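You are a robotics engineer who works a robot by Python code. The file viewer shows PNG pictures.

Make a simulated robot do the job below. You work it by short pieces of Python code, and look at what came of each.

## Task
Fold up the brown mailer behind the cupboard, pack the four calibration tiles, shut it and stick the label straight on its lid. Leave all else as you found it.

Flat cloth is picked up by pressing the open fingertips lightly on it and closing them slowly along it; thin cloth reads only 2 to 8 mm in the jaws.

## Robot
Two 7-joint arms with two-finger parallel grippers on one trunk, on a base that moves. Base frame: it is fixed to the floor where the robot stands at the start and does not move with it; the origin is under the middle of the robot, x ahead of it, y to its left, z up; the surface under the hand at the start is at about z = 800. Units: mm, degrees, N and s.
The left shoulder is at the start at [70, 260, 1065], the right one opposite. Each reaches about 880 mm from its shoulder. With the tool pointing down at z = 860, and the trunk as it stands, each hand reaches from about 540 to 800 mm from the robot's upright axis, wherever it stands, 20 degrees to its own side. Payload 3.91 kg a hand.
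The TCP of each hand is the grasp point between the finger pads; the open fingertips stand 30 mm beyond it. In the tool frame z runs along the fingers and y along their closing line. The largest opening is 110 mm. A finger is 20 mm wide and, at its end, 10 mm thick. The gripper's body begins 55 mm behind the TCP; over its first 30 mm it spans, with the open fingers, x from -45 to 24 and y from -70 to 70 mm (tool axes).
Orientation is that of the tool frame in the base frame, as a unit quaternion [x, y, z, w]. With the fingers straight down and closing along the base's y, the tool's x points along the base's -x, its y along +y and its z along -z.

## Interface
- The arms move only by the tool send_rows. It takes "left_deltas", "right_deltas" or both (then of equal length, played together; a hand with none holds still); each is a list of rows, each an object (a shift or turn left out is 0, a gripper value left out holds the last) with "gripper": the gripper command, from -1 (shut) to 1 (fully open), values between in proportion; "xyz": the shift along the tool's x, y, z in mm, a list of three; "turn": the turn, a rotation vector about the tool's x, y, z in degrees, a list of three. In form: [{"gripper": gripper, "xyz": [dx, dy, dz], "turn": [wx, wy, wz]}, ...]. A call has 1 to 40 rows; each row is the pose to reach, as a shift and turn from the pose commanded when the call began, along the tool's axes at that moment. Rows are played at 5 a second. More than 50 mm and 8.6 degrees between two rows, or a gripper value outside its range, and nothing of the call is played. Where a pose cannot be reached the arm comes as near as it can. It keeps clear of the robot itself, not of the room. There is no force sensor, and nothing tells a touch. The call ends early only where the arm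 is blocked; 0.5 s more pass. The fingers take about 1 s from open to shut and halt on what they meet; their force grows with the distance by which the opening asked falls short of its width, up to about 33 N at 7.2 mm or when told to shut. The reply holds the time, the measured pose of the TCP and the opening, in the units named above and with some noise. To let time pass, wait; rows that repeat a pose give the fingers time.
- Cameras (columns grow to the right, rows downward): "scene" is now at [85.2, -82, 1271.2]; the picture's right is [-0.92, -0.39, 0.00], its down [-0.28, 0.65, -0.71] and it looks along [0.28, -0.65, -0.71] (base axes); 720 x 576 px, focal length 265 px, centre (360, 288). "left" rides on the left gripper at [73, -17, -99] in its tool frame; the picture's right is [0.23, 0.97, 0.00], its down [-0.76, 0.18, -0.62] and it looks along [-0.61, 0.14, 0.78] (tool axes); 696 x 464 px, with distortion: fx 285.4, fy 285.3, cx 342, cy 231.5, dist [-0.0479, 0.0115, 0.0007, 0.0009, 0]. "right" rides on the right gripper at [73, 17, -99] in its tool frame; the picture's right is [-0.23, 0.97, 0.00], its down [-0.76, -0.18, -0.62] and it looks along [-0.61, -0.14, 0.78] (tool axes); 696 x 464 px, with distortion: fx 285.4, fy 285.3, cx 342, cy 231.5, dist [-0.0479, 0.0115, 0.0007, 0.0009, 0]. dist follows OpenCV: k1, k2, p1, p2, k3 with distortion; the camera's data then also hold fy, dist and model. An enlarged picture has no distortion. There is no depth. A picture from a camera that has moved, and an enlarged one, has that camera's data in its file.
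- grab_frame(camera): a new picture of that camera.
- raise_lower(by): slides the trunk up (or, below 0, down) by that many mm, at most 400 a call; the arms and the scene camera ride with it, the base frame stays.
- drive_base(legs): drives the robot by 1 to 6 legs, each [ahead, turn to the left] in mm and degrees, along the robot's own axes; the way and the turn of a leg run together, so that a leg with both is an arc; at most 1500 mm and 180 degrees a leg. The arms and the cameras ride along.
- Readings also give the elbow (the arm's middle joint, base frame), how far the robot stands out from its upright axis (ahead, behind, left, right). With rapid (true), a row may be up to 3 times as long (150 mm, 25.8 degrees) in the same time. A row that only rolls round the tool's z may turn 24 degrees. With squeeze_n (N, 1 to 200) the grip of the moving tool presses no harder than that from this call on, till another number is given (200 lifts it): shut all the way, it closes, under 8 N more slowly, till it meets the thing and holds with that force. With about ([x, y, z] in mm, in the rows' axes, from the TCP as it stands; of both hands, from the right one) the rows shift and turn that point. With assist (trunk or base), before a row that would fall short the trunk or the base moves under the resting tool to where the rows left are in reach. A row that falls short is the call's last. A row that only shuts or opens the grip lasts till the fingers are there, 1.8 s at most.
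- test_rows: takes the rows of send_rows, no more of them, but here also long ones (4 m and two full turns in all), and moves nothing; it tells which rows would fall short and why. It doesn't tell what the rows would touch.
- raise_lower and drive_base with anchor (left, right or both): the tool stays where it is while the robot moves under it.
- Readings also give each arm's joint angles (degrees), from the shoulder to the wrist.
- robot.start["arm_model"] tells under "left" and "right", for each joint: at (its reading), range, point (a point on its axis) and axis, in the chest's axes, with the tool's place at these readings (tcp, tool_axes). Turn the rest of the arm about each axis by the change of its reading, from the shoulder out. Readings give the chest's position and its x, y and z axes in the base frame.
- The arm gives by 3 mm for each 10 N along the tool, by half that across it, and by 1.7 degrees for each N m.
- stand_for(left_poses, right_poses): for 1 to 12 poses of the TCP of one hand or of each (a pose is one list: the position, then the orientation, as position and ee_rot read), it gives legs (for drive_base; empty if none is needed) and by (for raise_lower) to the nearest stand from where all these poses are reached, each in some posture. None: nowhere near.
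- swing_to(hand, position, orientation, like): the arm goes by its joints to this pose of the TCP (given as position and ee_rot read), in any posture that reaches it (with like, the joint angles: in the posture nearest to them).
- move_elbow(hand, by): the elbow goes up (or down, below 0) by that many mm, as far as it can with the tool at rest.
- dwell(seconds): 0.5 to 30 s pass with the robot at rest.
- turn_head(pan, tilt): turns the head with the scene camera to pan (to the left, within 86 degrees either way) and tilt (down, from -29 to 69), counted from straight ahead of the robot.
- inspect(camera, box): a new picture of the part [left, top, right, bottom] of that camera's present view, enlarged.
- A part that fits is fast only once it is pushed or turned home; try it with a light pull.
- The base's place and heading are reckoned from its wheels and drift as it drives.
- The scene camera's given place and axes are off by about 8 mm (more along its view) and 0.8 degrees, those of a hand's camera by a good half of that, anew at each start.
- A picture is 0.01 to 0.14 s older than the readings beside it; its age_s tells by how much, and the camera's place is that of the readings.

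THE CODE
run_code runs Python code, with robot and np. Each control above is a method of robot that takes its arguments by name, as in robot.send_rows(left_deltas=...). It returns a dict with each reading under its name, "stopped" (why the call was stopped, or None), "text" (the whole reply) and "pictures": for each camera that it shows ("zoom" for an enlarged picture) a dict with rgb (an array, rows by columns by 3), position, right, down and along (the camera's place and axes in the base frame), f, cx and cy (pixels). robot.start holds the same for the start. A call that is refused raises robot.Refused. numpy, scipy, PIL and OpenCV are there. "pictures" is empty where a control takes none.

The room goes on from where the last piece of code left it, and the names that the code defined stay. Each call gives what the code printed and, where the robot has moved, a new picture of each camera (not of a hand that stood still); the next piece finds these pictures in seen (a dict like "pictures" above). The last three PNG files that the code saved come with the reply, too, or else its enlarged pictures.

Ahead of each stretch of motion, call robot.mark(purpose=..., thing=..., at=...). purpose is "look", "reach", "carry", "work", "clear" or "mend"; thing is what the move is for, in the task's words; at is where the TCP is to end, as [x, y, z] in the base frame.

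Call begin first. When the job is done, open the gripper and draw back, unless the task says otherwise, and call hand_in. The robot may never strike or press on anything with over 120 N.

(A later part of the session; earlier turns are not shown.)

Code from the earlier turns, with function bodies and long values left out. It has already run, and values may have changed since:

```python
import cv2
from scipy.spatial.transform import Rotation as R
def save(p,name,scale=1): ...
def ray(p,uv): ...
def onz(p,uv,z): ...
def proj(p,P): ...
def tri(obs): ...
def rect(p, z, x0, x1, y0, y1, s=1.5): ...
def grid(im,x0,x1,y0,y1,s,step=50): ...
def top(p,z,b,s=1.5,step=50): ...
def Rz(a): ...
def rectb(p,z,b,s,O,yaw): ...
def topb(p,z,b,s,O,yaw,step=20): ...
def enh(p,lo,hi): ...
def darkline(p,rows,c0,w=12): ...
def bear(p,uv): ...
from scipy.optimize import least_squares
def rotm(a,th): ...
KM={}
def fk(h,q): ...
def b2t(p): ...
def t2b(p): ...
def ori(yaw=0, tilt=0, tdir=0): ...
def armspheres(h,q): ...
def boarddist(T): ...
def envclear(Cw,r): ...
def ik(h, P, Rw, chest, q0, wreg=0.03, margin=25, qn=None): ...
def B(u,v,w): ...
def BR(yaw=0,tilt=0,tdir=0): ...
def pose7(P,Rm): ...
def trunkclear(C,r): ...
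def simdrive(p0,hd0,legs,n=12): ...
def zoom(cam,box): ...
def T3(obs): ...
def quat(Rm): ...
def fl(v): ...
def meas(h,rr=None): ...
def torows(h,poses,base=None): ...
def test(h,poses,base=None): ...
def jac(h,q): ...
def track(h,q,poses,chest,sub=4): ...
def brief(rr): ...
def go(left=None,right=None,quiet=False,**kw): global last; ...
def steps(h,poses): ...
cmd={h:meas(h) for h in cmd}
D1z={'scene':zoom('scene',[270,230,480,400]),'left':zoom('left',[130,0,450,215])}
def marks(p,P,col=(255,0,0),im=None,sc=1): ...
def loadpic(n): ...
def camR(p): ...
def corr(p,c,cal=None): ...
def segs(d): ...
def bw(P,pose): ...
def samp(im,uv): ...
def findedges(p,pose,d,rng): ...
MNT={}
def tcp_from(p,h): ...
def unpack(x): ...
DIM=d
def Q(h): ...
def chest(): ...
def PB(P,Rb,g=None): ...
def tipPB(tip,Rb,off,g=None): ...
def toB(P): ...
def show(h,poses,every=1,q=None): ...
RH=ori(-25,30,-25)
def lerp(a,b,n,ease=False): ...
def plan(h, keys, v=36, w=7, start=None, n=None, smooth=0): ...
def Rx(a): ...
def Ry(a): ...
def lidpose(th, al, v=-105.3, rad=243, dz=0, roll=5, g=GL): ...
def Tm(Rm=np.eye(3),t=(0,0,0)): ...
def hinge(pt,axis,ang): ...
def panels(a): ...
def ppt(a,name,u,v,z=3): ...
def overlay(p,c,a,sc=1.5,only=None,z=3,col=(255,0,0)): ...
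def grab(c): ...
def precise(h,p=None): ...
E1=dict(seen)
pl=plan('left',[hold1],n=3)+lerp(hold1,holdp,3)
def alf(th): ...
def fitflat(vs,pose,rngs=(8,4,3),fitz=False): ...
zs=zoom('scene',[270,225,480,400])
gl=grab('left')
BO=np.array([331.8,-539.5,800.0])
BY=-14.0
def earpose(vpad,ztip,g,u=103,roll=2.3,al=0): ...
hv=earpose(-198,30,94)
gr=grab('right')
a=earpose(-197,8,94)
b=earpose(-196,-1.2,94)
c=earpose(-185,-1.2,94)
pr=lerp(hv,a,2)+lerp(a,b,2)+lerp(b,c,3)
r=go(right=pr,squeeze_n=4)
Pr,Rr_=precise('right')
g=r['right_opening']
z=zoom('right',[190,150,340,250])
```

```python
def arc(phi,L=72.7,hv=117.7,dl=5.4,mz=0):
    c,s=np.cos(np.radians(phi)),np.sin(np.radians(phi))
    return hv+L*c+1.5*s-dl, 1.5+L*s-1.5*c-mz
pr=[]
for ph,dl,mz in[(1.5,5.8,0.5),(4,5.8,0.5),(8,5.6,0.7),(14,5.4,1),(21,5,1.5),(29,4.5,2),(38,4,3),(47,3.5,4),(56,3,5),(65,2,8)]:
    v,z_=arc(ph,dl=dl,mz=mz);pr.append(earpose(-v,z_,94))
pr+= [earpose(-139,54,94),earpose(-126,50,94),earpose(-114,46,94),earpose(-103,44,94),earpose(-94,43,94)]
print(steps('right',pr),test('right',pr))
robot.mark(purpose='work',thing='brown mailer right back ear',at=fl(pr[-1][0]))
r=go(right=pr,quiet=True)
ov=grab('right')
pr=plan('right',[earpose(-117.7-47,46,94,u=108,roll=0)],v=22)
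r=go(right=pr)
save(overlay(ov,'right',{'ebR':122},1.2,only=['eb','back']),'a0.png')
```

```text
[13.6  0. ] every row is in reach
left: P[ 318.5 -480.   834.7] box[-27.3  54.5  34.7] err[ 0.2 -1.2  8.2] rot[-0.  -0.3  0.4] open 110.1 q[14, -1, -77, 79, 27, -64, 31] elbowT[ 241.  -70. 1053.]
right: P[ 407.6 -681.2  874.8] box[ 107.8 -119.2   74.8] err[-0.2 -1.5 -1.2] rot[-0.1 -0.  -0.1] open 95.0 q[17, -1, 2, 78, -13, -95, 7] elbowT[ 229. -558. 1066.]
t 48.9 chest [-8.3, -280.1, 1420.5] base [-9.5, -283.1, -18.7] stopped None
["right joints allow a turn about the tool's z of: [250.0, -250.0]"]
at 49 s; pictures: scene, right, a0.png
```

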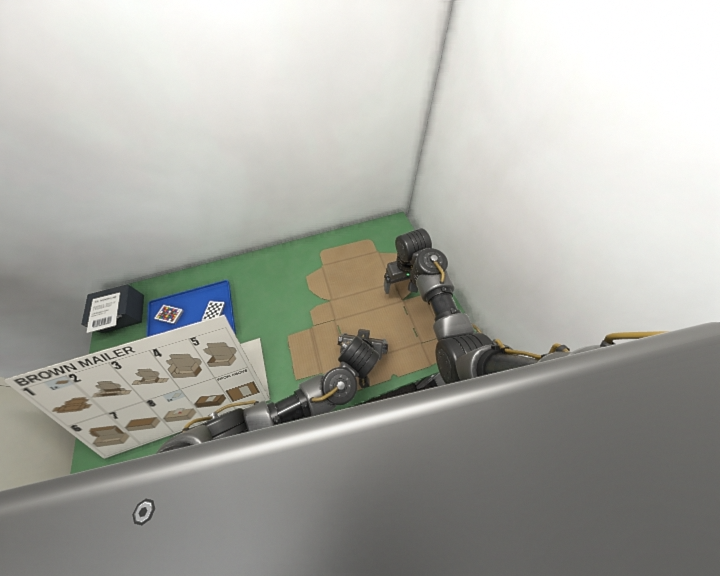

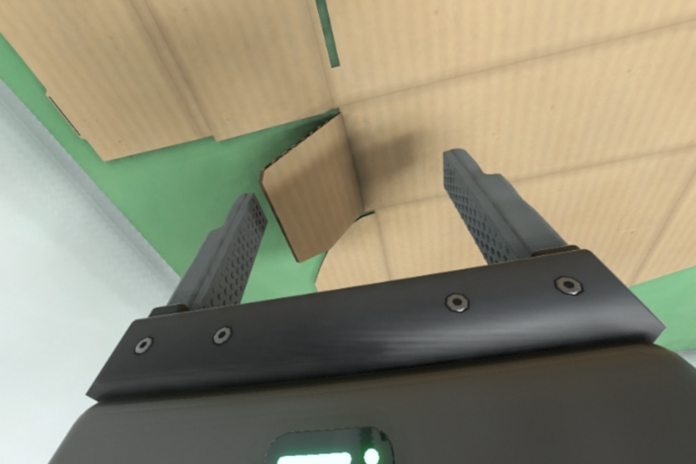

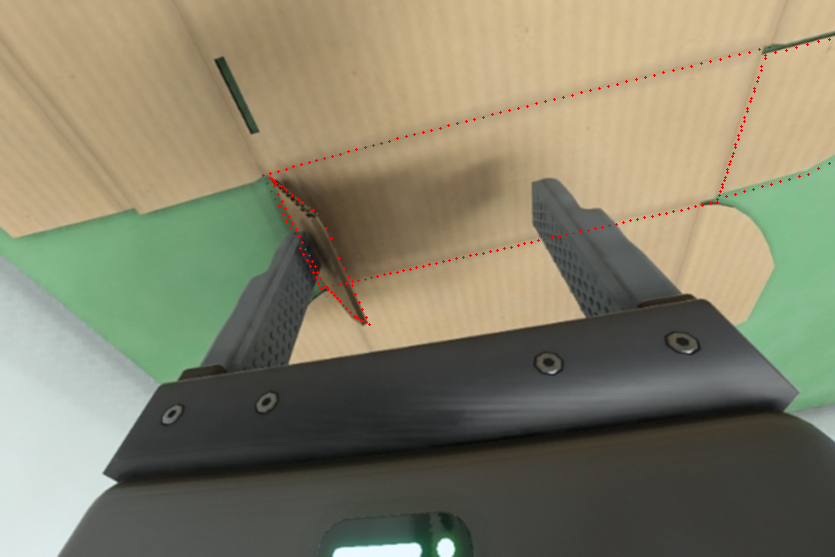

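```python
def fitang(obs,a0,free):
    # obs: (cam,pic,panel,u,v,z,uv)
    def res(x):
        a={**a0,**dict(zip(free,x))};T=panels(a)[0]
        return np.concatenate([proj(corr(p,c),B(*(T[n]@[u,v,z,1])[:3]))[0]-uv for c,p,n,u,v,z,uv in obs])
    s=least_squares(res,[a0.get(k,0)+.01 for k in free]);print(dict(zip(free,s.x.round(1).tolist())),'res',s.fun.round(1));return {**a0,**dict(zip(free,s.x))}
gr=seen['right']
A=fitang([('right',gr,'ebR',84,-190.4,2.5,(264,181)),('right',gr,'ebR',134,-190.4,2.5,(301,260))],{'ebR':60},['ebR'])
z=zoom('right',[220,90,400,280]);save(overlay(z,'right',A,1.5,only=['eb','back'],z=2.5),'a0.png');save(z,'a1.png',1.5)
```

```text
{'ebR': 63.6} res [-0.7 -0.3 -0.   4.2]
at 49 s; pictures: a0.png, a1.png
```

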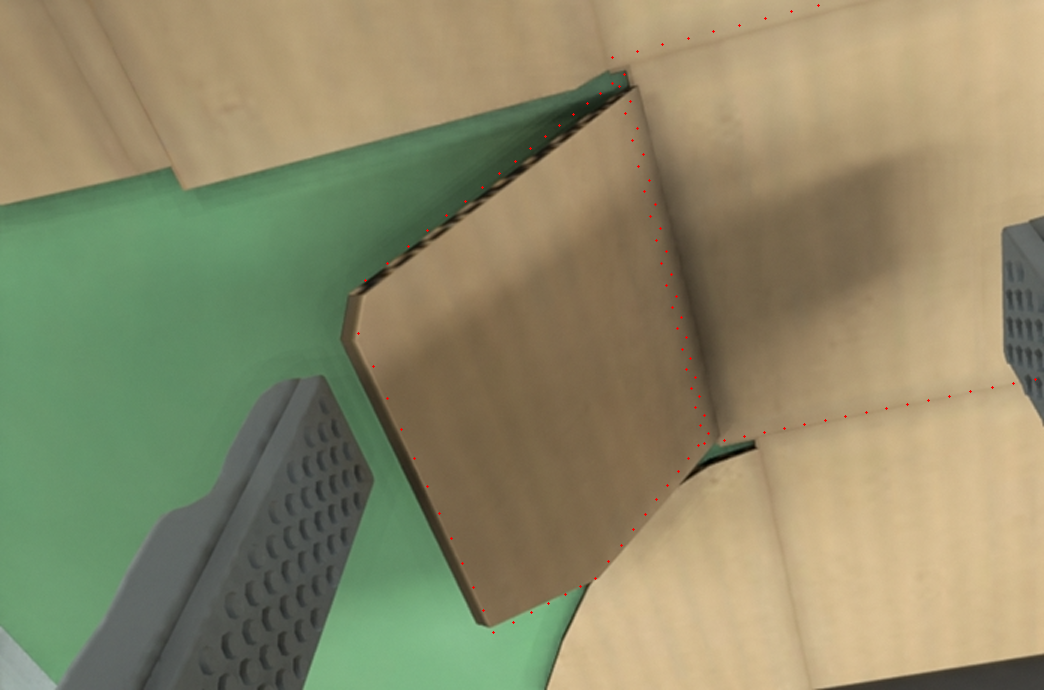

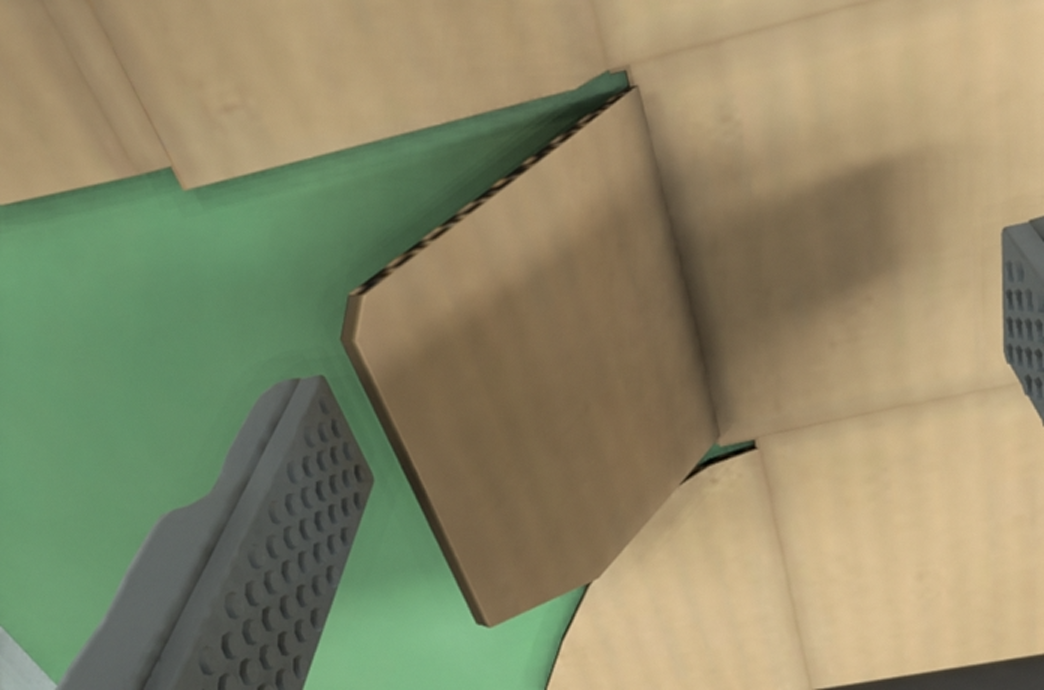

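```python
def over(phi,r=48,hv=117.7):
    c,s=np.cos(np.radians(phi)),np.sin(np.radians(phi))
    return hv+r*c+1.4*s, 1.5+r*s-1.4*c
pr=[earpose(-148,48,70,u=108,roll=0),earpose(-130,49,70,u=108,roll=0)]
for ph in(97,114,128,140,149,155):
    v,z_=over(ph);pr.append(earpose(-v,z_,70,u=108,roll=0))
robot.mark(purpose='work',thing='brown mailer right back ear',at=fl(pr[-1][0]))
print(test('right',pr))
r=go(right=pr,quiet=True,squeeze_n=10)
ov=grab('right');Pr,Rr_=precise('right',ov);g=r['right_opening'];pad=toB(Pr+Rr_@[0,-g/2,30]);print('pad',pad,'phi',np.degrees(np.arctan2(pad[2]-1.5,-(pad[1]+117.7))))
pr=[]
for ph in(142,122,100):
    v,z_=over(ph);pr.append(earpose(-v,z_,70,u=108,roll=0))
pr+=[earpose(-133,48,70,u=110,roll=0),earpose(-117.7-35,44,70,u=112,roll=0)]
r=go(right=pr)
gr=grab('right');z=zoom('right',[260,90,440,290]);save(z,'a1.png',1.5)
save(overlay(ov,'right',{'ebR':155},1.2,only=['eb','back']),'a0.png')
```

```text
every row is in reach
right true-cmd (box) [1.25, 0.49, -1.65] rot [-0.47, -0.2, -0.11] box [109.2 -39.3  51.4]
pad [109.3 -75.3  21.7] phi 154.5384782846634
left: P[ 318.5 -480.1  834.7] box[-27.3  54.4  34.7] err[ 0.2 -1.3  8.2] rot[-0.  -0.3  0.4] open 110.1 q[14, 0, -77, 79, 27, -64, 31] elbowT[ 241.  -70. 1053.]
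right: P[ 412.8 -682.3  873.5] box[ 113.1 -119.    73.5] err[ 1.1 -1.3 -0.5] rot[ 0.  -0.2 -0.4] open 69.4 q[18, -1, 1, 76, -13, -94, 7] elbowT[ 229. -563. 1072.]
t 52.2 chest [-8.3, -280.3, 1420.5] base [-9.5, -283.1, -18.7] stopped None
["right joints allow a turn about the tool's z of: [250.0, -320.0]"]
at 52 s; pictures: scene, right, a1.png, a0.png
```

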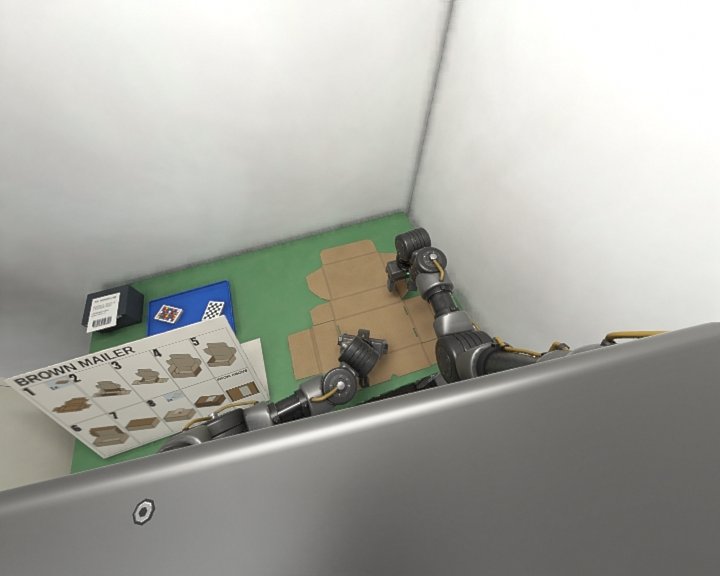

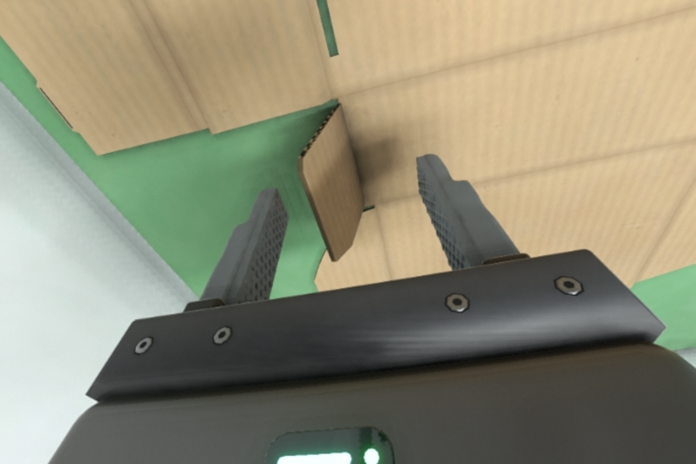

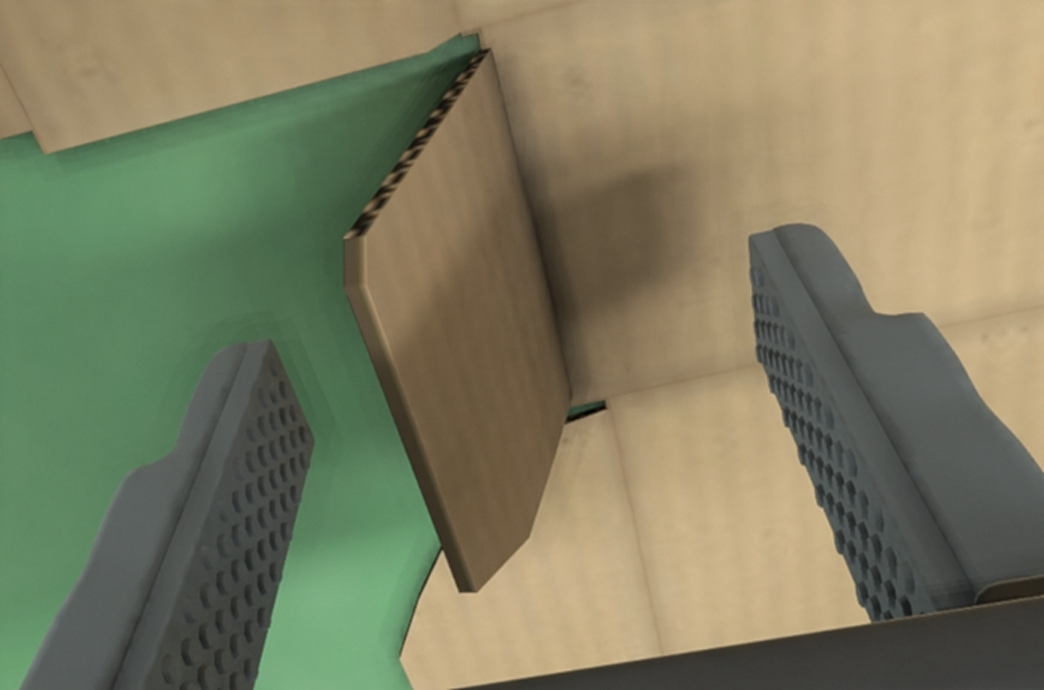

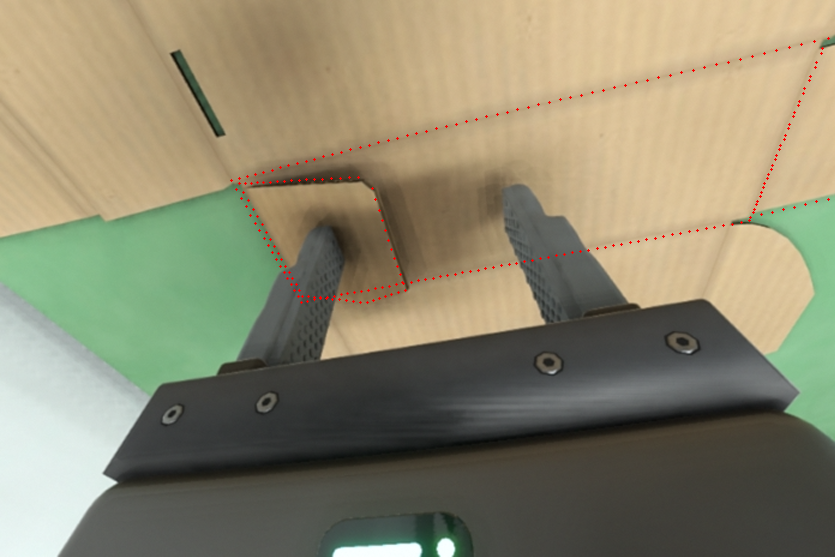

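```python
A=fitang([('right',z,'ebR',84,-190.4,2.8,np.array((365,285))/1.5),('right',z,'ebR',134,-190.4,2.8,np.array((477,592))/1.5),('right',z,'ebR',79.5,-186,2.8,np.array((364,235))/1.5),('right',z,'ebR',79.5,-119,2.8,np.array((493,50))/1.5)],{'ebR':80},['ebR'])
# board thickness from the edge face seen here
pc=corr(z,'right');Pw=B(*ppt(A,'ebR',84,-190.4,2.8));dist=(Pw-pc['position'])@pc['along'];print('thickness',20.5/1.5*dist/z['f'])
for p in(gr,ov,seen['right']): fitflat([('right',p)],[*BO[:2],BY,802.7])
fitflat([('left',grab('left'))],[*BO[:2],BY,802.7])
```

```text
{'ebR': 79.0} res [-0.5 -4.2 -0.3  4.3 -0.9 -8.3 -8.3 -6.6]
thickness 2.23057920198001
fit [333.83, -536.62, -13.9, 802.7] [12] 0.29
fit [331.24, -542.2, -13.61, 802.7] [8] 0.06
fit [333.8, -536.61, -13.9, 802.7] [12] 0.28
fit [333.29, -539.68, -13.51, 802.7] [21] 0.59
at 52 s; pictures: none, as the robot has not moved
```

```python
from scipy.spatial import cKDTree
def boxpts(x0,x1,y0,y1,z0,z1,s=7):
    g=[np.linspace(a,b,max(2,int(np.ceil((b-a)/s))+1)) for a,b in((x0,x1),(y0,y1),(z0,z1))]
    X,Y,Z=np.meshgrid(*g,indexing='ij');m=(X==x0)|(X==x1)|(Y==y0)|(Y==y1)|(Z==z0)|(Z==z1)
    return np.stack([X[m],Y[m],Z[m]],1)
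def sph(c,r_,n=160):
    i=np.arange(n)+.5;ph=np.arccos(1-2*i/n);th=np.pi*(1+5**.5)*i
    return np.array(c)+r_*np.stack([np.cos(th)*np.sin(ph),np.sin(th)*np.sin(ph),np.cos(ph)],1)
def gparts(h,g):
    sg=-1 if h=='left' else 1;e=max(60,g/2+15)
    camc=boxpts(-22,22,-22,22,-25,1)@MNT[h][1].T+MNT[h][0]
    return {'f+':np.vstack([boxpts(-10,10,g/2,g/2+10,5,30,4),boxpts(-10,10,g/2,g/2+15,-55,5,5)]),'f-':np.vstack([boxpts(-10,10,-g/2-10,-g/2,5,30,4),boxpts(-10,10,-g/2-15,-g/2,-55,5,5)]),
      'body':np.vstack([boxpts(-24,24,-e,e,-85,-55),boxpts(-28,28,-58,58,-125,-85),boxpts(-45,-24,-18,18,-115,-75)]),'cam':camc,'wrist':np.vstack([sph((0,0,-190),58),sph((0,0,-140),42)])}
def gcloud(h,ps,g):
    return {k:toB(v@ps[1].T+ps[0]) for k,v in gparts(h,g).items()}
from matplotlib.path import Path as MPath
def panelcloud(a,skip=()):
    T,Pn=panels(a);pts=[];names=[]
    for k in Pn:
        if k.startswith('slot') or k in skip: continue
        poly=np.array(Pn[k]);lo=poly.min(0);hi=poly.max(0)
        G=np.stack(np.meshgrid(np.arange(lo[0],hi[0],4),np.arange(lo[1],hi[1],4)),-1).reshape(-1,2);G=G[MPath(poly).contains_points(G)]
        Eg=np.vstack([a_+(b_-a_)*np.linspace(0,1,max(2,int(np.linalg.norm(b_-a_)/3)))[:,None] for a_,b_ in zip(poly,np.roll(poly,-1,0))]);G=np.vstack([G,Eg])
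        W=(np.c_[G,np.full(len(G),1.4),np.ones(len(G))]@T[k].T)[:,:3];pts.append(W);names+=[k]*len(W)
    return np.vstack(pts),names
def clearance(h,poses,g0,a,other=None,skip=(),parts=('f+','f-','body','cam','wrist')):
    pc,names=panelcloud(a,skip);tr=cKDTree(pc);best={};g=g0
    ot=cKDTree(np.vstack(list(gcloud('left' if h=='right' else 'right',other[0],other[1]).values()))) if other else None
    for i,ps in enumerate(poses):
        if len(ps)>2 and ps[2] is not None: g=ps[2]
        for k,v in gcloud(h,ps,g).items():
            if k in parts:
                dd,ii=tr.query(v);j=dd.argmin()
                if dd[j]<best.get(k,(1e9,))[0]: best[k]=(round(float(dd[j])),names[ii[j]],i)
            if ot is not None:
                dd=ot.query(v)[0].min()
                if dd<best.get('hand',(1e9,))[0]: best['hand']=(round(float(dd)),k,i)
            zz=v[:,2].min()
            if k in('body','cam','wrist') and zz<best.get('table',(1e9,))[0]: best['table']=(round(float(zz)),k,i)
    print(h,best)
BO=np.array([333.0,-539.0,800.0]);BY=-13.8
A={'ebR':79}
RHR=ori(0,5,0)
holdR=tipPB((52,-78,-4.5),RHR,(10,0,30),90);holdR1=tipPB((52,-78,12),RHR,(10,0,30),90)
pr=plan('right',[PB((68,-117,72),ori(0,2,0),90),tipPB((54,-82,28),RHR,(10,0,30),90),holdR1],v=30,smooth=1)+lerp(holdR1,holdR,3)
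show('right',pr,4);clearance('right',pr,70,A,(cmd['left'],110),skip=('base','outR'));print(test('right',pr))
def earposeL(vpad,ztip,g,u=103,roll=2.3,al=0):
    return tipPB((u,vpad,ztip),Rx(-roll)@ori(0,al,0),(0,g/2,30),g)
hvL=earposeL(198,28,94)
pl=plan('left',[tipPB((-18,62,32),RH,(10,0,30),94),hvL],v=32,smooth=1);qh=show('left',pl,2);clearance('left',pl,110,A,(holdR,90),skip=('base',));print(test('left',pl))
```

```text
Traceback (most recent call last):
  File "code49", line 17, in <module>
    from matplotlib.path import Path as MPath
ModuleNotFoundError: No module named 'matplotlib'
at 52 s; pictures: none, as the robot has not moved
```

```python
def panelcloud(a,skip=()):
    T,Pn=panels(a);pts=[];names=[]
    for k in Pn:
        if k.startswith('slot') or k in skip: continue
        if k not in PC_:
            poly=np.array(Pn[k],float);lo=poly.min(0);hi=poly.max(0);c32=poly.astype(np.float32)
            G=np.array([(x,y) for x in np.arange(lo[0],hi[0],4) for y in np.arange(lo[1],hi[1],4) if cv2.pointPolygonTest(c32,(float(x),float(y)),False)>=0])
            Eg=np.vstack([a_+(b_-a_)*np.linspace(0,1,max(2,int(np.linalg.norm(b_-a_)/3)))[:,None] for a_,b_ in zip(poly,np.roll(poly,-1,0))]);PC_[k]=np.vstack([G,Eg])
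        G=PC_[k];W=(np.c_[G,np.full(len(G),1.4),np.ones(len(G))]@T[k].T)[:,:3];pts.append(W);names+=[k]*len(W)
    return np.vstack(pts),names
PC_={}
def clearance(h,poses,g0,a,other=None,skip=(),parts=('f+','f-','body','cam','wrist')):
    best={};g=g0
    if not isinstance(a,list): pc,names=panelcloud(a,skip);tr=cKDTree(pc)
    oh='left' if h=='right' else 'right'
    ot=cKDTree(np.vstack(list(gcloud(oh,other[0],other[1]).values()))) if other and not isinstance(other,list) else None
    for i,ps in enumerate(poses):
        if isinstance(a,list): pc,names=panelcloud(a[i],skip);tr=cKDTree(pc)
        if isinstance(other,list): o_=other[min(i,len(other)-1)];ot=cKDTree(np.vstack(list(gcloud(oh,o_,o_[2]).values())))
        if len(ps)>2 and ps[2] is not None: g=ps[2]
        for k,v in gcloud(h,ps,g).items():
            if k in parts:
                dd,ii=tr.query(v);j=dd.argmin()
                if dd[j]<best.get(k,(1e9,))[0]: best[k]=(round(float(dd[j])),names[ii[j]],i)
            if ot is not None:
                dd=ot.query(v)[0].min()
                if dd<best.get('hand',(1e9,))[0]: best['hand']=(round(float(dd)),k,i)
            zz=v[:,2].min()
            if k in('body','cam','wrist') and zz<best.get('table',(1e9,))[0]: best['table']=(round(float(zz)),k,i)
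    print(h,best)
BO=np.array([333.0,-539.0,800.0]);BY=-13.8
A={'ebR':79}
RHR=ori(0,5,0)
holdR=tipPB((52,-78,-4.5),RHR,(10,0,30),90);holdR1=tipPB((52,-78,12),RHR,(10,0,30),90)
pr=plan('right',[PB((62,-117,72),ori(0,2,0),90),tipPB((53,-82,28),RHR,(10,0,30),90),holdR1],v=30,smooth=1)+lerp(holdR1,holdR,3)
show('right',pr,4);clearance('right',pr,70,A,(cmd['left'],110),skip=('base','outR'));print(test('right',pr))
def earposeL(vpad,ztip,g,u=103,roll=2.3,al=0):
    return tipPB((u,vpad,ztip),Rx(-roll)@ori(0,al,0),(0,g/2,30),g)
hvL=earposeL(198,28,94)
pl=plan('left',[tipPB((-18,62,32),RH,(10,0,30),94),hvL],v=32,smooth=1);qh=show('left',pl,2);clearance('left',pl,110,A,(holdR,90),skip=('base',));print(test('left',pl))
```

```text
r 3 [ 59. -78.  43.] [7, 0, -6, 85, -12, -88, 12] e 0.0 clr [135, 356, 858, 363, 91] trunk 35
r 6 [ 59. -78.  26.] [8, 0, -7, 82, -11, -84, 13] e 0.1 clr [132, 356, 861, 365, 75] trunk 38
right {'f+': (5, 'back', 6), 'hand': (45, 'cam', 6), 'f-': (7, 'back', 5), 'body': (12, 'ebR', 6), 'table': (79, 'body', 6), 'cam': (107, 'front', 6), 'wrist': (72, 'ebR', 6)}
every row is in reach
l 1 [-6. 77. 61.] [14, 1, -69, 86, 24, -72, 30] e 0.1 clr [323, 429, 367, 119, 87] trunk 24
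l 3 [ 37. 107.  61.] [11, -5, -49, 82, 14, -79, 27] e 0.0 clr [343, 377, 376, 118, 106] trunk -3
l 5 [ 81. 137.  60.] [15, -10, -32, 73, 11, -86, 24] e 0.0 clr [367, 324, 386, 95, 107] trunk 0
l 6 [103. 152.  60.] [19, -12, -26, 67, 10, -88, 23] e 0.0 clr [379, 285, 390, 83, 106] trunk 8
left {'f+': (20, 'outL', 0), 'hand': (45, 'body', 0), 'f-': (30, 'back', 6), 'body': (84, 'front', 0), 'table': (76, 'cam', 0), 'cam': (75, 'front', 0), 'wrist': (128, 'front', 0)}
every row is in reach
at 52 s; pictures: scene
```

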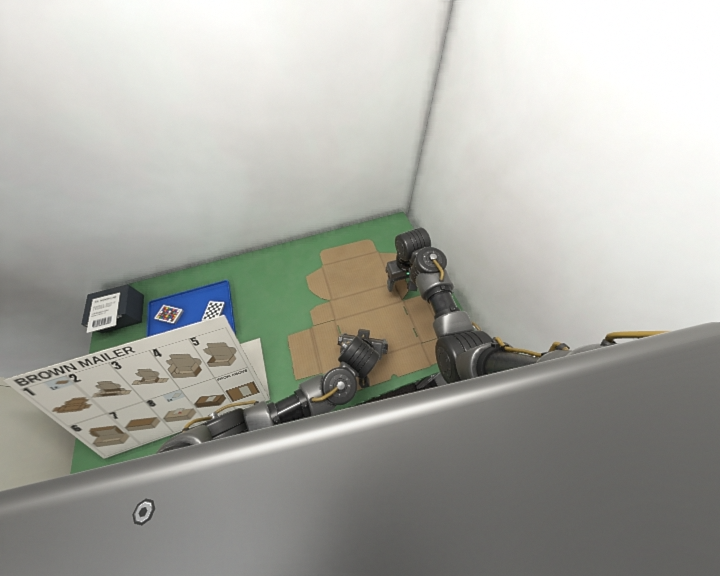

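```python
robot.mark(purpose='reach',thing='brown mailer base',at=fl(holdR[0]))
r=go(right=pr,quiet=True,squeeze_n=200)
robot.mark(purpose='reach',thing='brown mailer left back ear',at=fl(hvL[0]))
r=go(left=pl)
precise('right');gl=grab('left');precise('left',gl)
ps=fitflat([('left',gl)],[*BO[:2],BY,802.7])
save(overlay(gl,'left',A,1.5,z=2.7),'a0.png')
```

```text
left: P[ 471.2 -416.7  861.9] box[105.  151.7  61.9] err[ 2.  -0.5  2. ] rot[-0.1 -0.4 -0.3] open 94.0 q[24, -9, -21, 63, -36, -86, 64] elbowT[ 316. -122. 1090.]
right: P[ 372.3 -629.7  833. ] box[ 59.8 -78.7  33. ] err[ 0.5 -0.7  6.7] rot[-0.1  0.1 -0.1] open 90.5 q[8, 0, -6, 83, -11, -86, 12] elbowT[ 166. -553. 1050.]
t 57.3 chest [-9.5, -279.4, 1421.0] base [-9.5, -283.1, -18.7] stopped None
["left joints allow a turn about the tool's z of: [350.0, 0.0]"]
right true-cmd (box) [0.61, -0.75, 7.1] rot [0.0, 0.12, -0.01] box [ 60.  -78.8  33.4]
left true-cmd (box) [3.02, -1.02, 1.82] rot [-0.15, -0.48, -0.24] box [106.  151.2  61.7]
fit [334.59, -540.33, -13.05, 802.7] [26] 0.86
at 57 s; pictures: scene, right, left, a0.png
```

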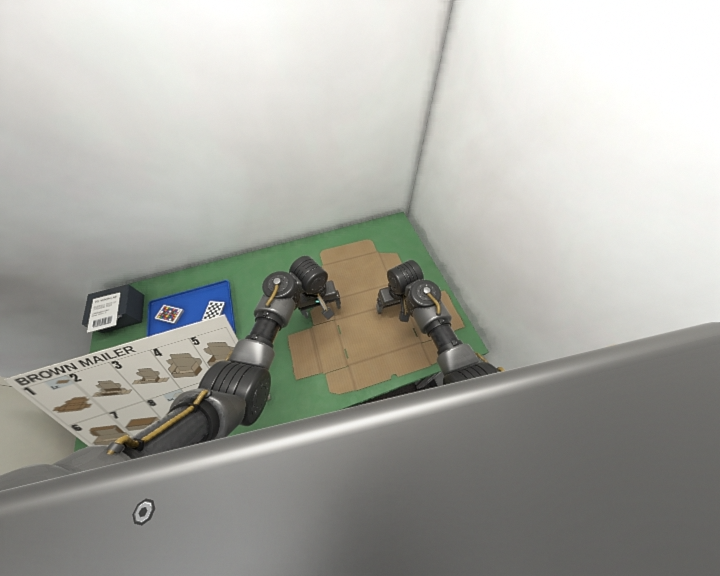

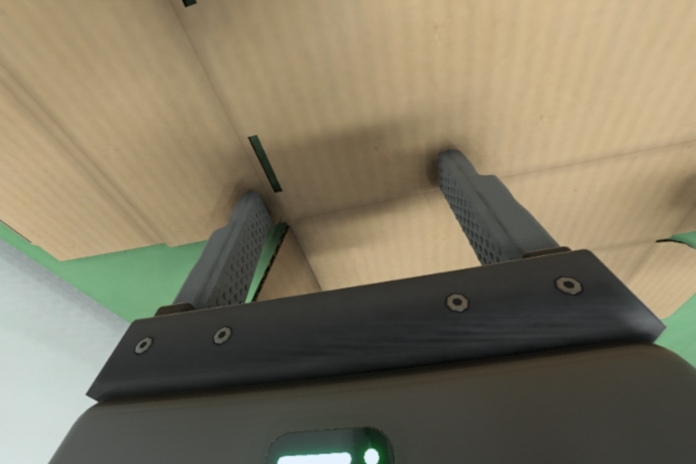

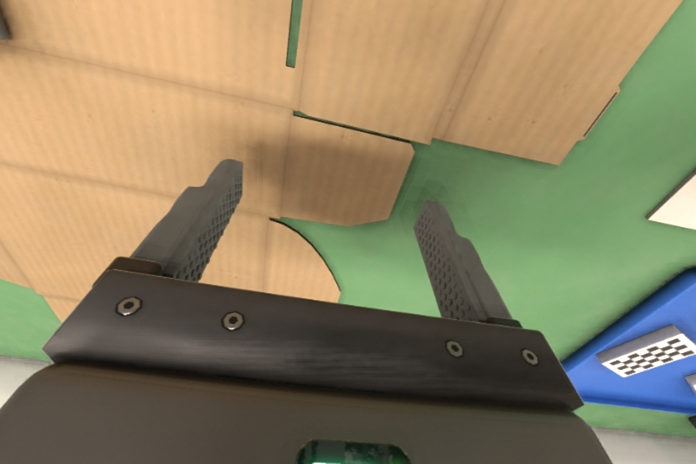

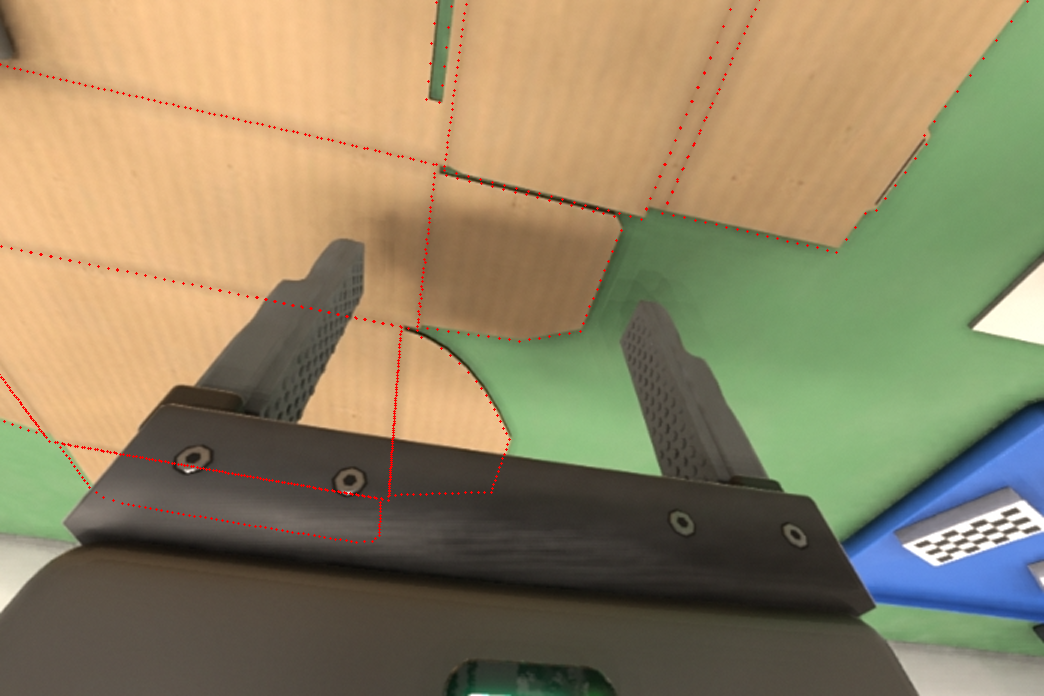

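```python
cmd['left']=(cmd['left'][0]+Rz(BY)@[2.0,-0.6,2.0],R.from_rotvec(np.radians(Rz(BY)@[-0.1,-0.25,-0.3])).as_matrix()@cmd['left'][1])
a=earposeL(197,8,94);b=earposeL(196,-1.4,94);c=earposeL(184.5,-1.4,94)
pl=lerp(cmd['left'],a,2)+lerp(a,b,2)+lerp(b,c,3)+[c]
al=[0]*len(pl)
for ph,dl,mz in[(1.5,5.8,0.5),(4,5.8,0.5),(8,5.6,0.7),(14,5.4,1),(21,5,1.5),(29,4.5,2),(38,4,3),(47,3.5,4),(56,3,5),(65,2,8)]:
    v,z_=arc(ph,dl=dl,mz=mz);pl.append(earposeL(v,z_,94));al.append(ph)
for ph,g,ro in[(72,84,4),(85,70,6),(100,56,9),(116,46,12),(132,44,15),(146,44,16),(158,44,16),(167,44,16),(172,44,16)]:
    v,z_=over(ph,r=50 if ph>90 else 55);pl.append(earposeL(v,z_,g,u=106,roll=ro));al.append(ph)
show('left',pl,6);clearance('left',pl,94,[{**A,'ebL':x} for x in al],(cmd['right'],90),skip=('back',),parts=('f-','body','cam'));print(steps('left',pl),test('left',pl))
robot.mark(purpose='work',thing='brown mailer left back ear',at=fl(pl[-1][0]))
r=go(left=pl,squeeze_n=10)
ovL=grab('left');Pl,Rl=precise('left',ovL);g=r['left_opening'];pad=toB(Pl+Rl@[0,g/2,30]);print('pad',pad,'phi',np.degrees(np.arctan2(pad[2]-1.5,(pad[1]-117.7))))
save(overlay(ovL,'left',{**A,'ebL':172},1.2,only=['eb','back']),'a0.png')
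```

```text
l 5 [103. 143.  30.] [26, -9, -27, 54, -32, -78, 64] e 0.0 clr [370, 285, 384, 46, 77] trunk 16
l 11 [103. 137.  48.] [25, -10, -25, 58, -34, -82, 65] e 0.0 clr [365, 286, 386, 52, 95] trunk 14
l 17 [103. 102.  91.] [26, -14, -23, 61, -34, -89, 66] e 0.0 clr [329, 287, 394, 82, 137] trunk 5
l 23 [106.  64.  66.] [26, -15, -19, 54, -34, -73, 62] e 0.0 clr [313, 284, 396, 81, 99] trunk 4
l 26 [106.  56.  45.] [28, -16, -22, 46, -30, -67, 60] e 0.0 clr [304, 284, 397, 82, 78] trunk 4
left {'hand': (32, 'body', 26), 'f-': (16, 'ebL', 3), 'body': (64, 'ebL', 20), 'table': (81, 'body', 26), 'cam': (114, 'outL', 7)}
[11.6  3. ] every row is in reach
left: P[ 450.5 -508.6  845.9] box[106.9  57.6  45.9] err[0.9 2.  1.2] rot[0.8 0.3 0.1] open 49.6 q[34, -13, -31, 42, -42, -61, 78] elbowT[ 360. -156. 1131.]
right: P[ 372.1 -630.1  833. ] box[ 59.7 -79.1  33. ] err[ 0.4 -1.1  6.7] rot[ 0.1 -0.2 -0.5] open 90.5 q[8, 0, -6, 83, -11, -86, 12] elbowT[ 165. -552. 1048.]
t 65.7 chest [-9.4, -278.5, 1419.7] base [-9.5, -283.1, -18.7] stopped None
["left joints allow a turn about the tool's z of: [350.0, 0.0]"]
left true-cmd (box) [0.56, 1.49, 0.24] rot [0.77, 0.25, 0.22] box [106.6  57.   45. ]
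pad [106.3  73.    9.5] phi 169.80559053401092
at 66 s; pictures: scene, left, a0.png
```

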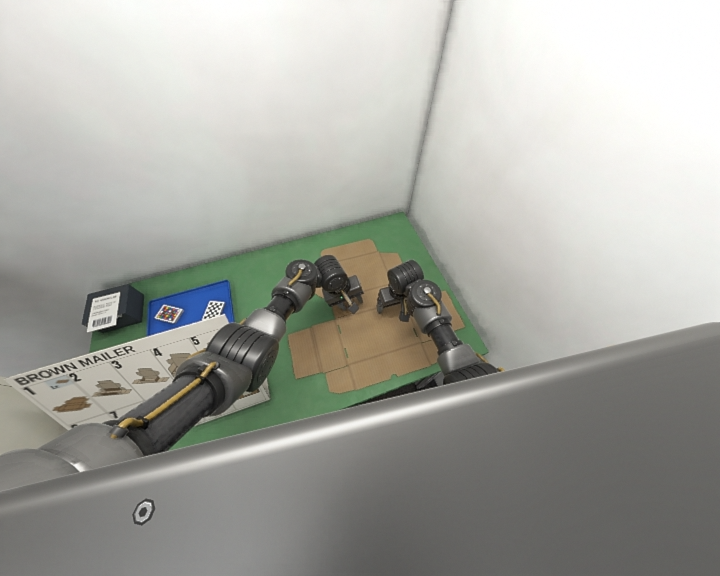

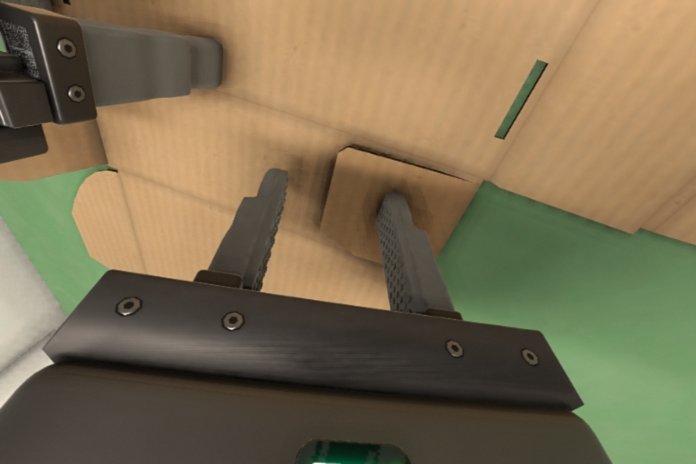

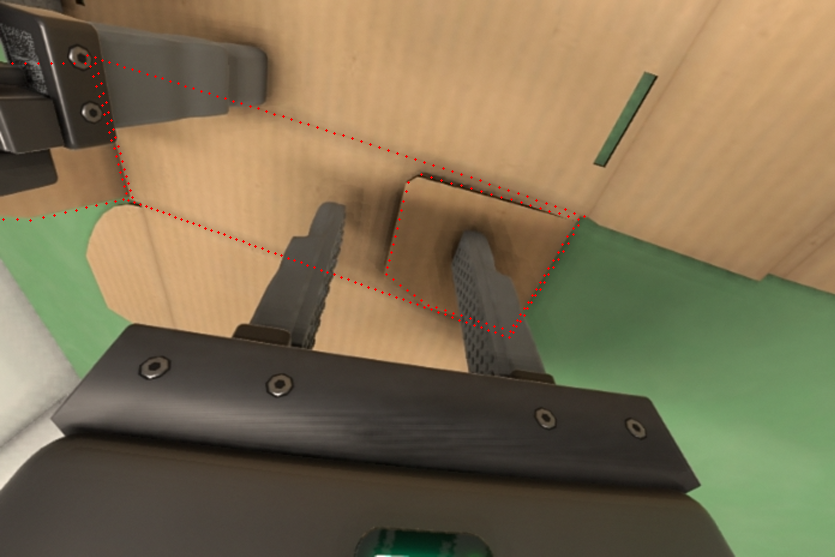

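```python
def frontpose(upad,ztip,g,v=35,tilt=2.3):
    return tipPB((upad,v,ztip),ori(-90,tilt,0),(0,-g/2,30),g)
hvF=frontpose(-160,30,94)
rel=[]
for ph,g,ro in[(158,48,16),(138,48,14),(115,48,11),(92,48,8)]:
    v,z_=over(ph,r=52);rel.append(earposeL(v,z_,g,u=104,roll=ro))
k1=PB((85,112,98),ori(-6,4,-90),52);k2=PB((40,100,100),ori(-30,2,0),94);k3=PB((-60,60,80),ori(-70,2,0),94)
pl=rel+plan('left',[k1,k2,k3,hvF],start=rel[-1],v=32,w=7.8,smooth=1)
A={'ebR':79,'ebL':86}
qh=show('left',pl,4);clearance('left',pl[4:],48,A,(cmd['right'],90));print(len(pl),steps('left',pl),test('left',pl))
robot.mark(purpose='reach',thing='brown mailer front wall',at=fl(hvF[0]))
r=go(left=pl,squeeze_n=20)
gl=grab('left');precise('left',gl)
ps=fitflat([('left',gl)],[*BO[:2],BY,802.7])
save(overlay(gl,'left',A,1.5,z=2.7),'a0.png');zs=zoom('scene',[290,260,440,380]);save(overlay(zs,'scene',A,1.3,only=['eb','back','base'],z=2.7),'a1.png')
```

```text
l 3 [104.  98.  87.] [31, -12, -23, 55, -57, -79, 87] e 0.0 clr [334, 282, 389, 56, 128] trunk 14
l 7 [ 41. 100.  99.] [25, -16, -23, 64, -78, -95, 81] e 0.0 clr [329, 322, 395, 92, 147] trunk 2
l 11 [-34.  71.  85.] [18, -17, -31, 68, -83, -96, 63] e 0.0 clr [316, 383, 398, 124, 132] trunk -8
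l 15 [-114.   35.   62.] [19, -16, -54, 66, -80, -86, 50] e 0.0 clr [289, 450, 398, 127, 108] trunk -9
left {'f+': (15, 'ebL', 3), 'hand': (44, 'body', 11), 'f-': (30, 'front', 11), 'body': (75, 'ebL', 0), 'table': (114, 'body', 11), 'cam': (139, 'ebL', 0), 'wrist': (120, 'ebL', 0)}
16 [23.8  7.6] left hand would fall short: row 16 (row 16: the arm would meet the robot's body; short by 9.0 mm and 3.0 degrees; the last pose is in reach with the trunk moved by -100.0 mm; with assist the robot looks for a place from which the rows are in reach)
left: P[ 237.1 -475.7  865.1] box[-108.2   38.6   65.1] err[6.  3.6 3.2] rot[-0.1  0.   2.5] open 94.5 q[55, -20, -114, 72, -69, -29, 101] elbowT[ 406. -217. 1213.]
right: P[ 372.3 -630.1  833. ] box[ 59.9 -79.1  33. ] err[ 0.5 -1.1  6.7] rot[ 0.1 -0.2 -0.3] open 90.4 q[8, 0, -6, 83, -11, -86, 12] elbowT[ 166. -552. 1050.]
t 71.7 chest [-9.2, -278.8, 1422.0] base [-9.5, -283.1, -18.7] stopped None
["left hand out of reach, approached as far as the arm can: row 16 (row 16: the arm would meet the robot's body; short by 7.0 mm and 2.0 degrees)", "left joints allow a turn about the tool's z of: [0.0, -80.0]"]
left true-cmd (box) [5.37, 3.5, 3.2] rot [-0.16, 0.01, 2.63] box [-108.9   38.5   65.1]
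fit [332.84, -541.0, -13.98, 802.7] [22] 0.37
at 72 s; pictures: scene, left, a0.png, a1.png
```

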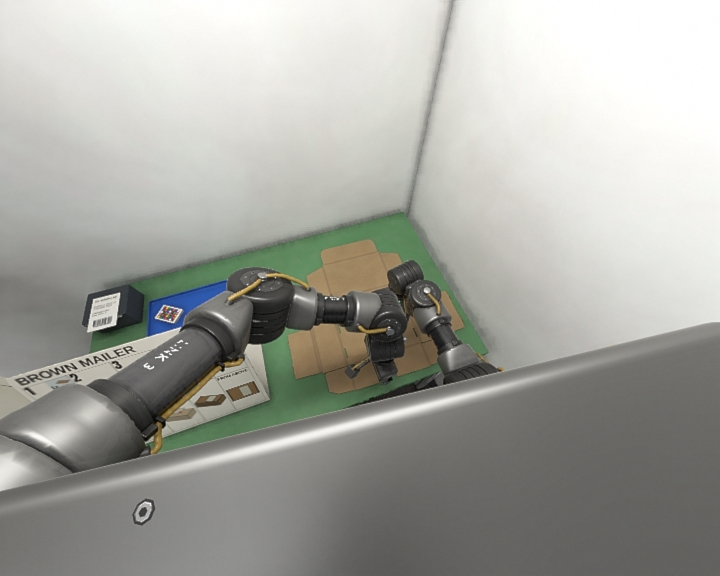

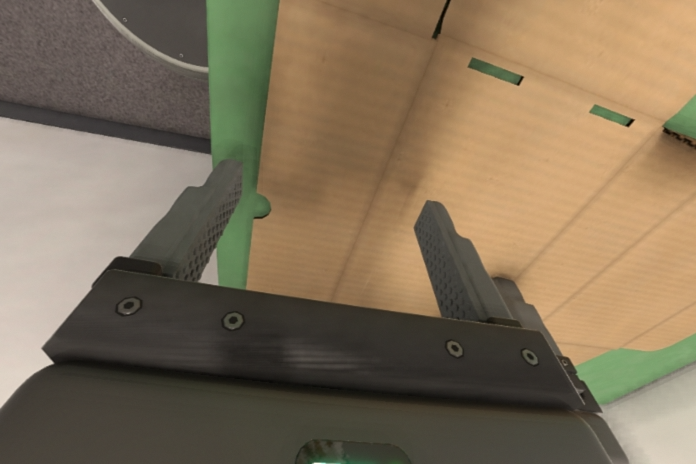

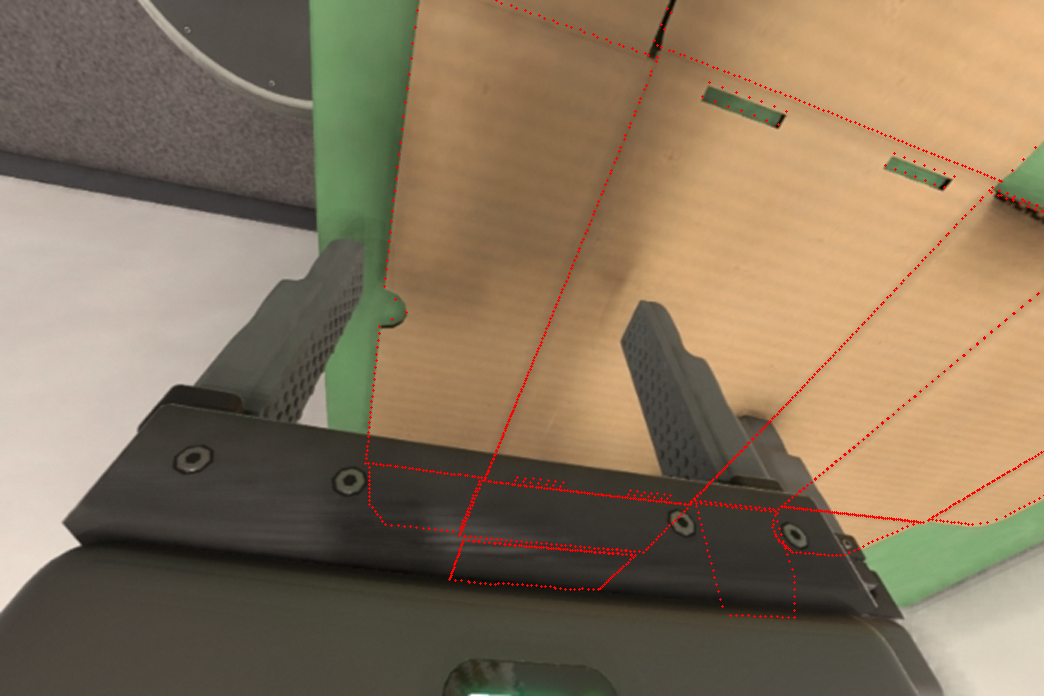

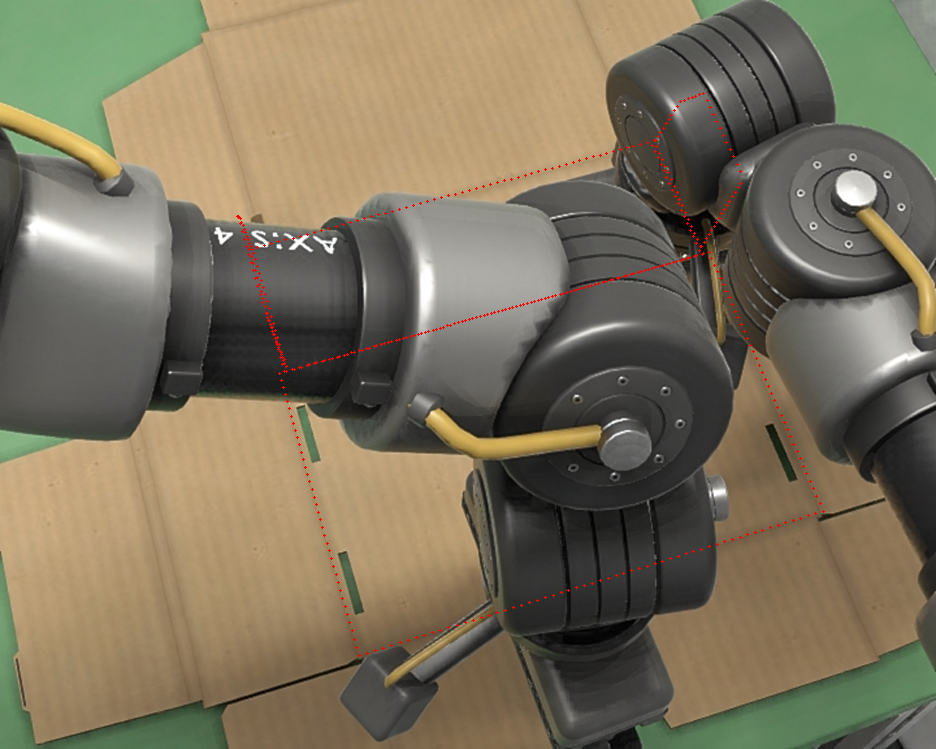

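```python
def segbox(a,b,lo,hi):
    P=a+(b-a)*np.linspace(0,1,25)[:,None];return np.linalg.norm(np.maximum(0,np.maximum(lo-P,P-hi)),axis=1).min()
def chestd(h,q):
    p,Rt,pts,axs=fk(h,q);return segbox(pts[2],pts[3],np.array([-130,-180,-120.]),np.array([130,180,80.]))
def manifold(h,ps,q,ch=None,step=4,n=70,pr_=4):
    ch=ch or chest();Rc=Rz(ch[1]);Pc=(ps[0]-ch[0])@Rc;Rl=Rc.T@ps[1];m=KM[h];res=[]
    def proj_(q):
        for it in range(40):
            J,p,Rt=jac(h,q);e=np.concatenate([Pc-p,R.from_matrix(Rl@Rt.T).as_rotvec()*200])
            if np.linalg.norm(e)<0.05:break
            e*=min(1,20/np.linalg.norm(e));q=q+np.degrees(J.T@np.linalg.solve(J@J.T+4*np.eye(6),e))
        return q
    q0_=proj_(np.array(q,float))
    for sg in(-1,1):
        q=q0_.copy();prev=None;L=[]
        for i in range(n):
            nv=np.linalg.svd(jac(h,q)[0])[2][-1]
            if prev is None: nv=nv*sg*np.sign(nv[2])
            elif nv@prev<0: nv=-nv
            prev=nv;q=proj_(q+nv*step);L.append(q.copy())
        res=(L[::-1]+[q0_]) if sg<0 else res+L
    for i,q in enumerate(res):
        if i%pr_==n%pr_:
            C,r_,_,_=armspheres(h,q);ok=np.all((q>m['lo'])&(q<m['hi']))
            print('*' if i==n else ' ',q.round().astype(int).tolist(),'ok' if ok else '--','chest',round(chestd(h,q)),'elbow',C[3].round().astype(int).tolist(),'env',round(envclear(C@Rc.T+ch[0],r_).min()))
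    return res
for q in([24,-9,-21,63,-36,-86,64],[34,-13,-31,42,-42,-61,78],[55,-20,-114,72,-69,-29,101],[14,0,-77,79,26,-63,31]): print(q,chestd('left',q).round(),fk('left',q)[2][3].round())
mf=manifold('left',hvF,Q('left'),step=5,n=64,pr_=4)
```

```text
[24, -9, -21, 63, -36, -86, 64] 57.0 [ 248.  190. -328.]
[34, -13, -31, 42, -42, -61, 78] 51.0 [ 296.  160. -288.]
[55, -20, -114, 72, -69, -29, 101] 50.0 [ 346.  104. -209.]
[14, 0, -77, 79, 26, -63, 31] 79.0 [ 168.  230. -365.]
  [-4, -67, -335, 74, 54, -14, 201] -- chest 0 elbow [88, -82, -163] env 108
  [4, -71, -319, 76, 48, -10, 196] -- chest 0 elbow [103, -90, -143] env 108
  [13, -73, -304, 77, 43, -7, 191] -- chest 0 elbow [117, -94, -127] env 108
  [23, -75, -288, 78, 38, -4, 187] -- chest 0 elbow [130, -97, -115] env 108
  [34, -75, -272, 78, 34, -3, 184] -- chest 0 elbow [142, -97, -104] env 108
  [45, -75, -256, 79, 30, -1, 180] -- chest 0 elbow [155, -97, -95] env 108
  [56, -74, -241, 79, 25, 0, 176] -- chest 0 elbow [170, -95, -87] env 108
  [65, -72, -225, 80, 19, 2, 172] -- chest 0 elbow [188, -92, -78] env 108
  [73, -68, -210, 80, 12, 3, 166] -- chest 0 elbow [211, -85, -70] env 108
  [79, -63, -195, 80, 3, 4, 159] -- chest 0 elbow [239, -73, -65] env 108
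  [80, -57, -182, 80, -8, 3, 151] -- chest 1 elbow [270, -55, -65] env 108
  [80, -50, -170, 80, -19, 2, 142] -- chest 12 elbow [301, -32, -74] env 108
  [77, -43, -159, 79, -31, -1, 133] -- chest 21 elbow [326, -5, -90] env 108
  [72, -36, -149, 77, -42, -6, 124] -- chest 30 elbow [344, 24, -114] env 108
  [67, -30, -138, 75, -52, -12, 115] -- chest 38 elbow [353, 52, -144] env 108
  [61, -25, -127, 73, -61, -20, 107] -- chest 44 elbow [352, 77, -176] env 108
* [55, -21, -116, 70, -68, -29, 98] ok chest 48 elbow [343, 99, -209] env 108
  [48, -18, -104, 68, -75, -39, 91] ok chest 49 elbow [326, 115, -240] env 92
  [41, -16, -92, 66, -80, -50, 83] ok chest 47 elbow [303, 125, -268] env 83
  [34, -15, -79, 65, -83, -61, 75] ok chest 42 elbow [276, 130, -291] env 89
  [28, -16, -68, 64, -84, -72, 66] -- chest 38 elbow [246, 131, -311] env 103
  [21, -16, -57, 65, -81, -82, 55] ok chest 38 elbow [214, 132, -327] env 108
  [16, -16, -52, 69, -72, -89, 41] ok chest 41 elbow [187, 136, -339] env 108
  [13, -14, -50, 73, -60, -91, 27] ok chest 44 elbow [168, 143, -348] env 108
  [10, -13, -52, 76, -45, -92, 13] ok chest 48 elbow [154, 151, -354] env 108
  [9, -12, -55, 79, -30, -93, 1] ok chest 51 elbow [145, 157, -358] env 108
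  [8, -11, -58, 80, -15, -93, -11] ok chest 53 elbow [140, 161, -360] env 108
  [8, -11, -62, 81, 1, -93, -23] ok chest 54 elbow [137, 162, -361] env 108
  [8, -11, -65, 80, 16, -93, -35] ok chest 53 elbow [136, 159, -360] env 108
  [9, -12, -68, 79, 31, -93, -48] ok chest 50 elbow [136, 152, -358] env 108
  [9, -14, -71, 76, 46, -92, -60] ok chest 46 elbow [136, 140, -354] env 108
  [9, -17, -71, 73, 61, -91, -74] ok chest 39 elbow [135, 124, -348] env 108
  [8, -20, -70, 69, 73, -88, -88] ok chest 31 elbow [129, 103, -341] env 108
at 72 s; pictures: none, as the robot has not moved
```

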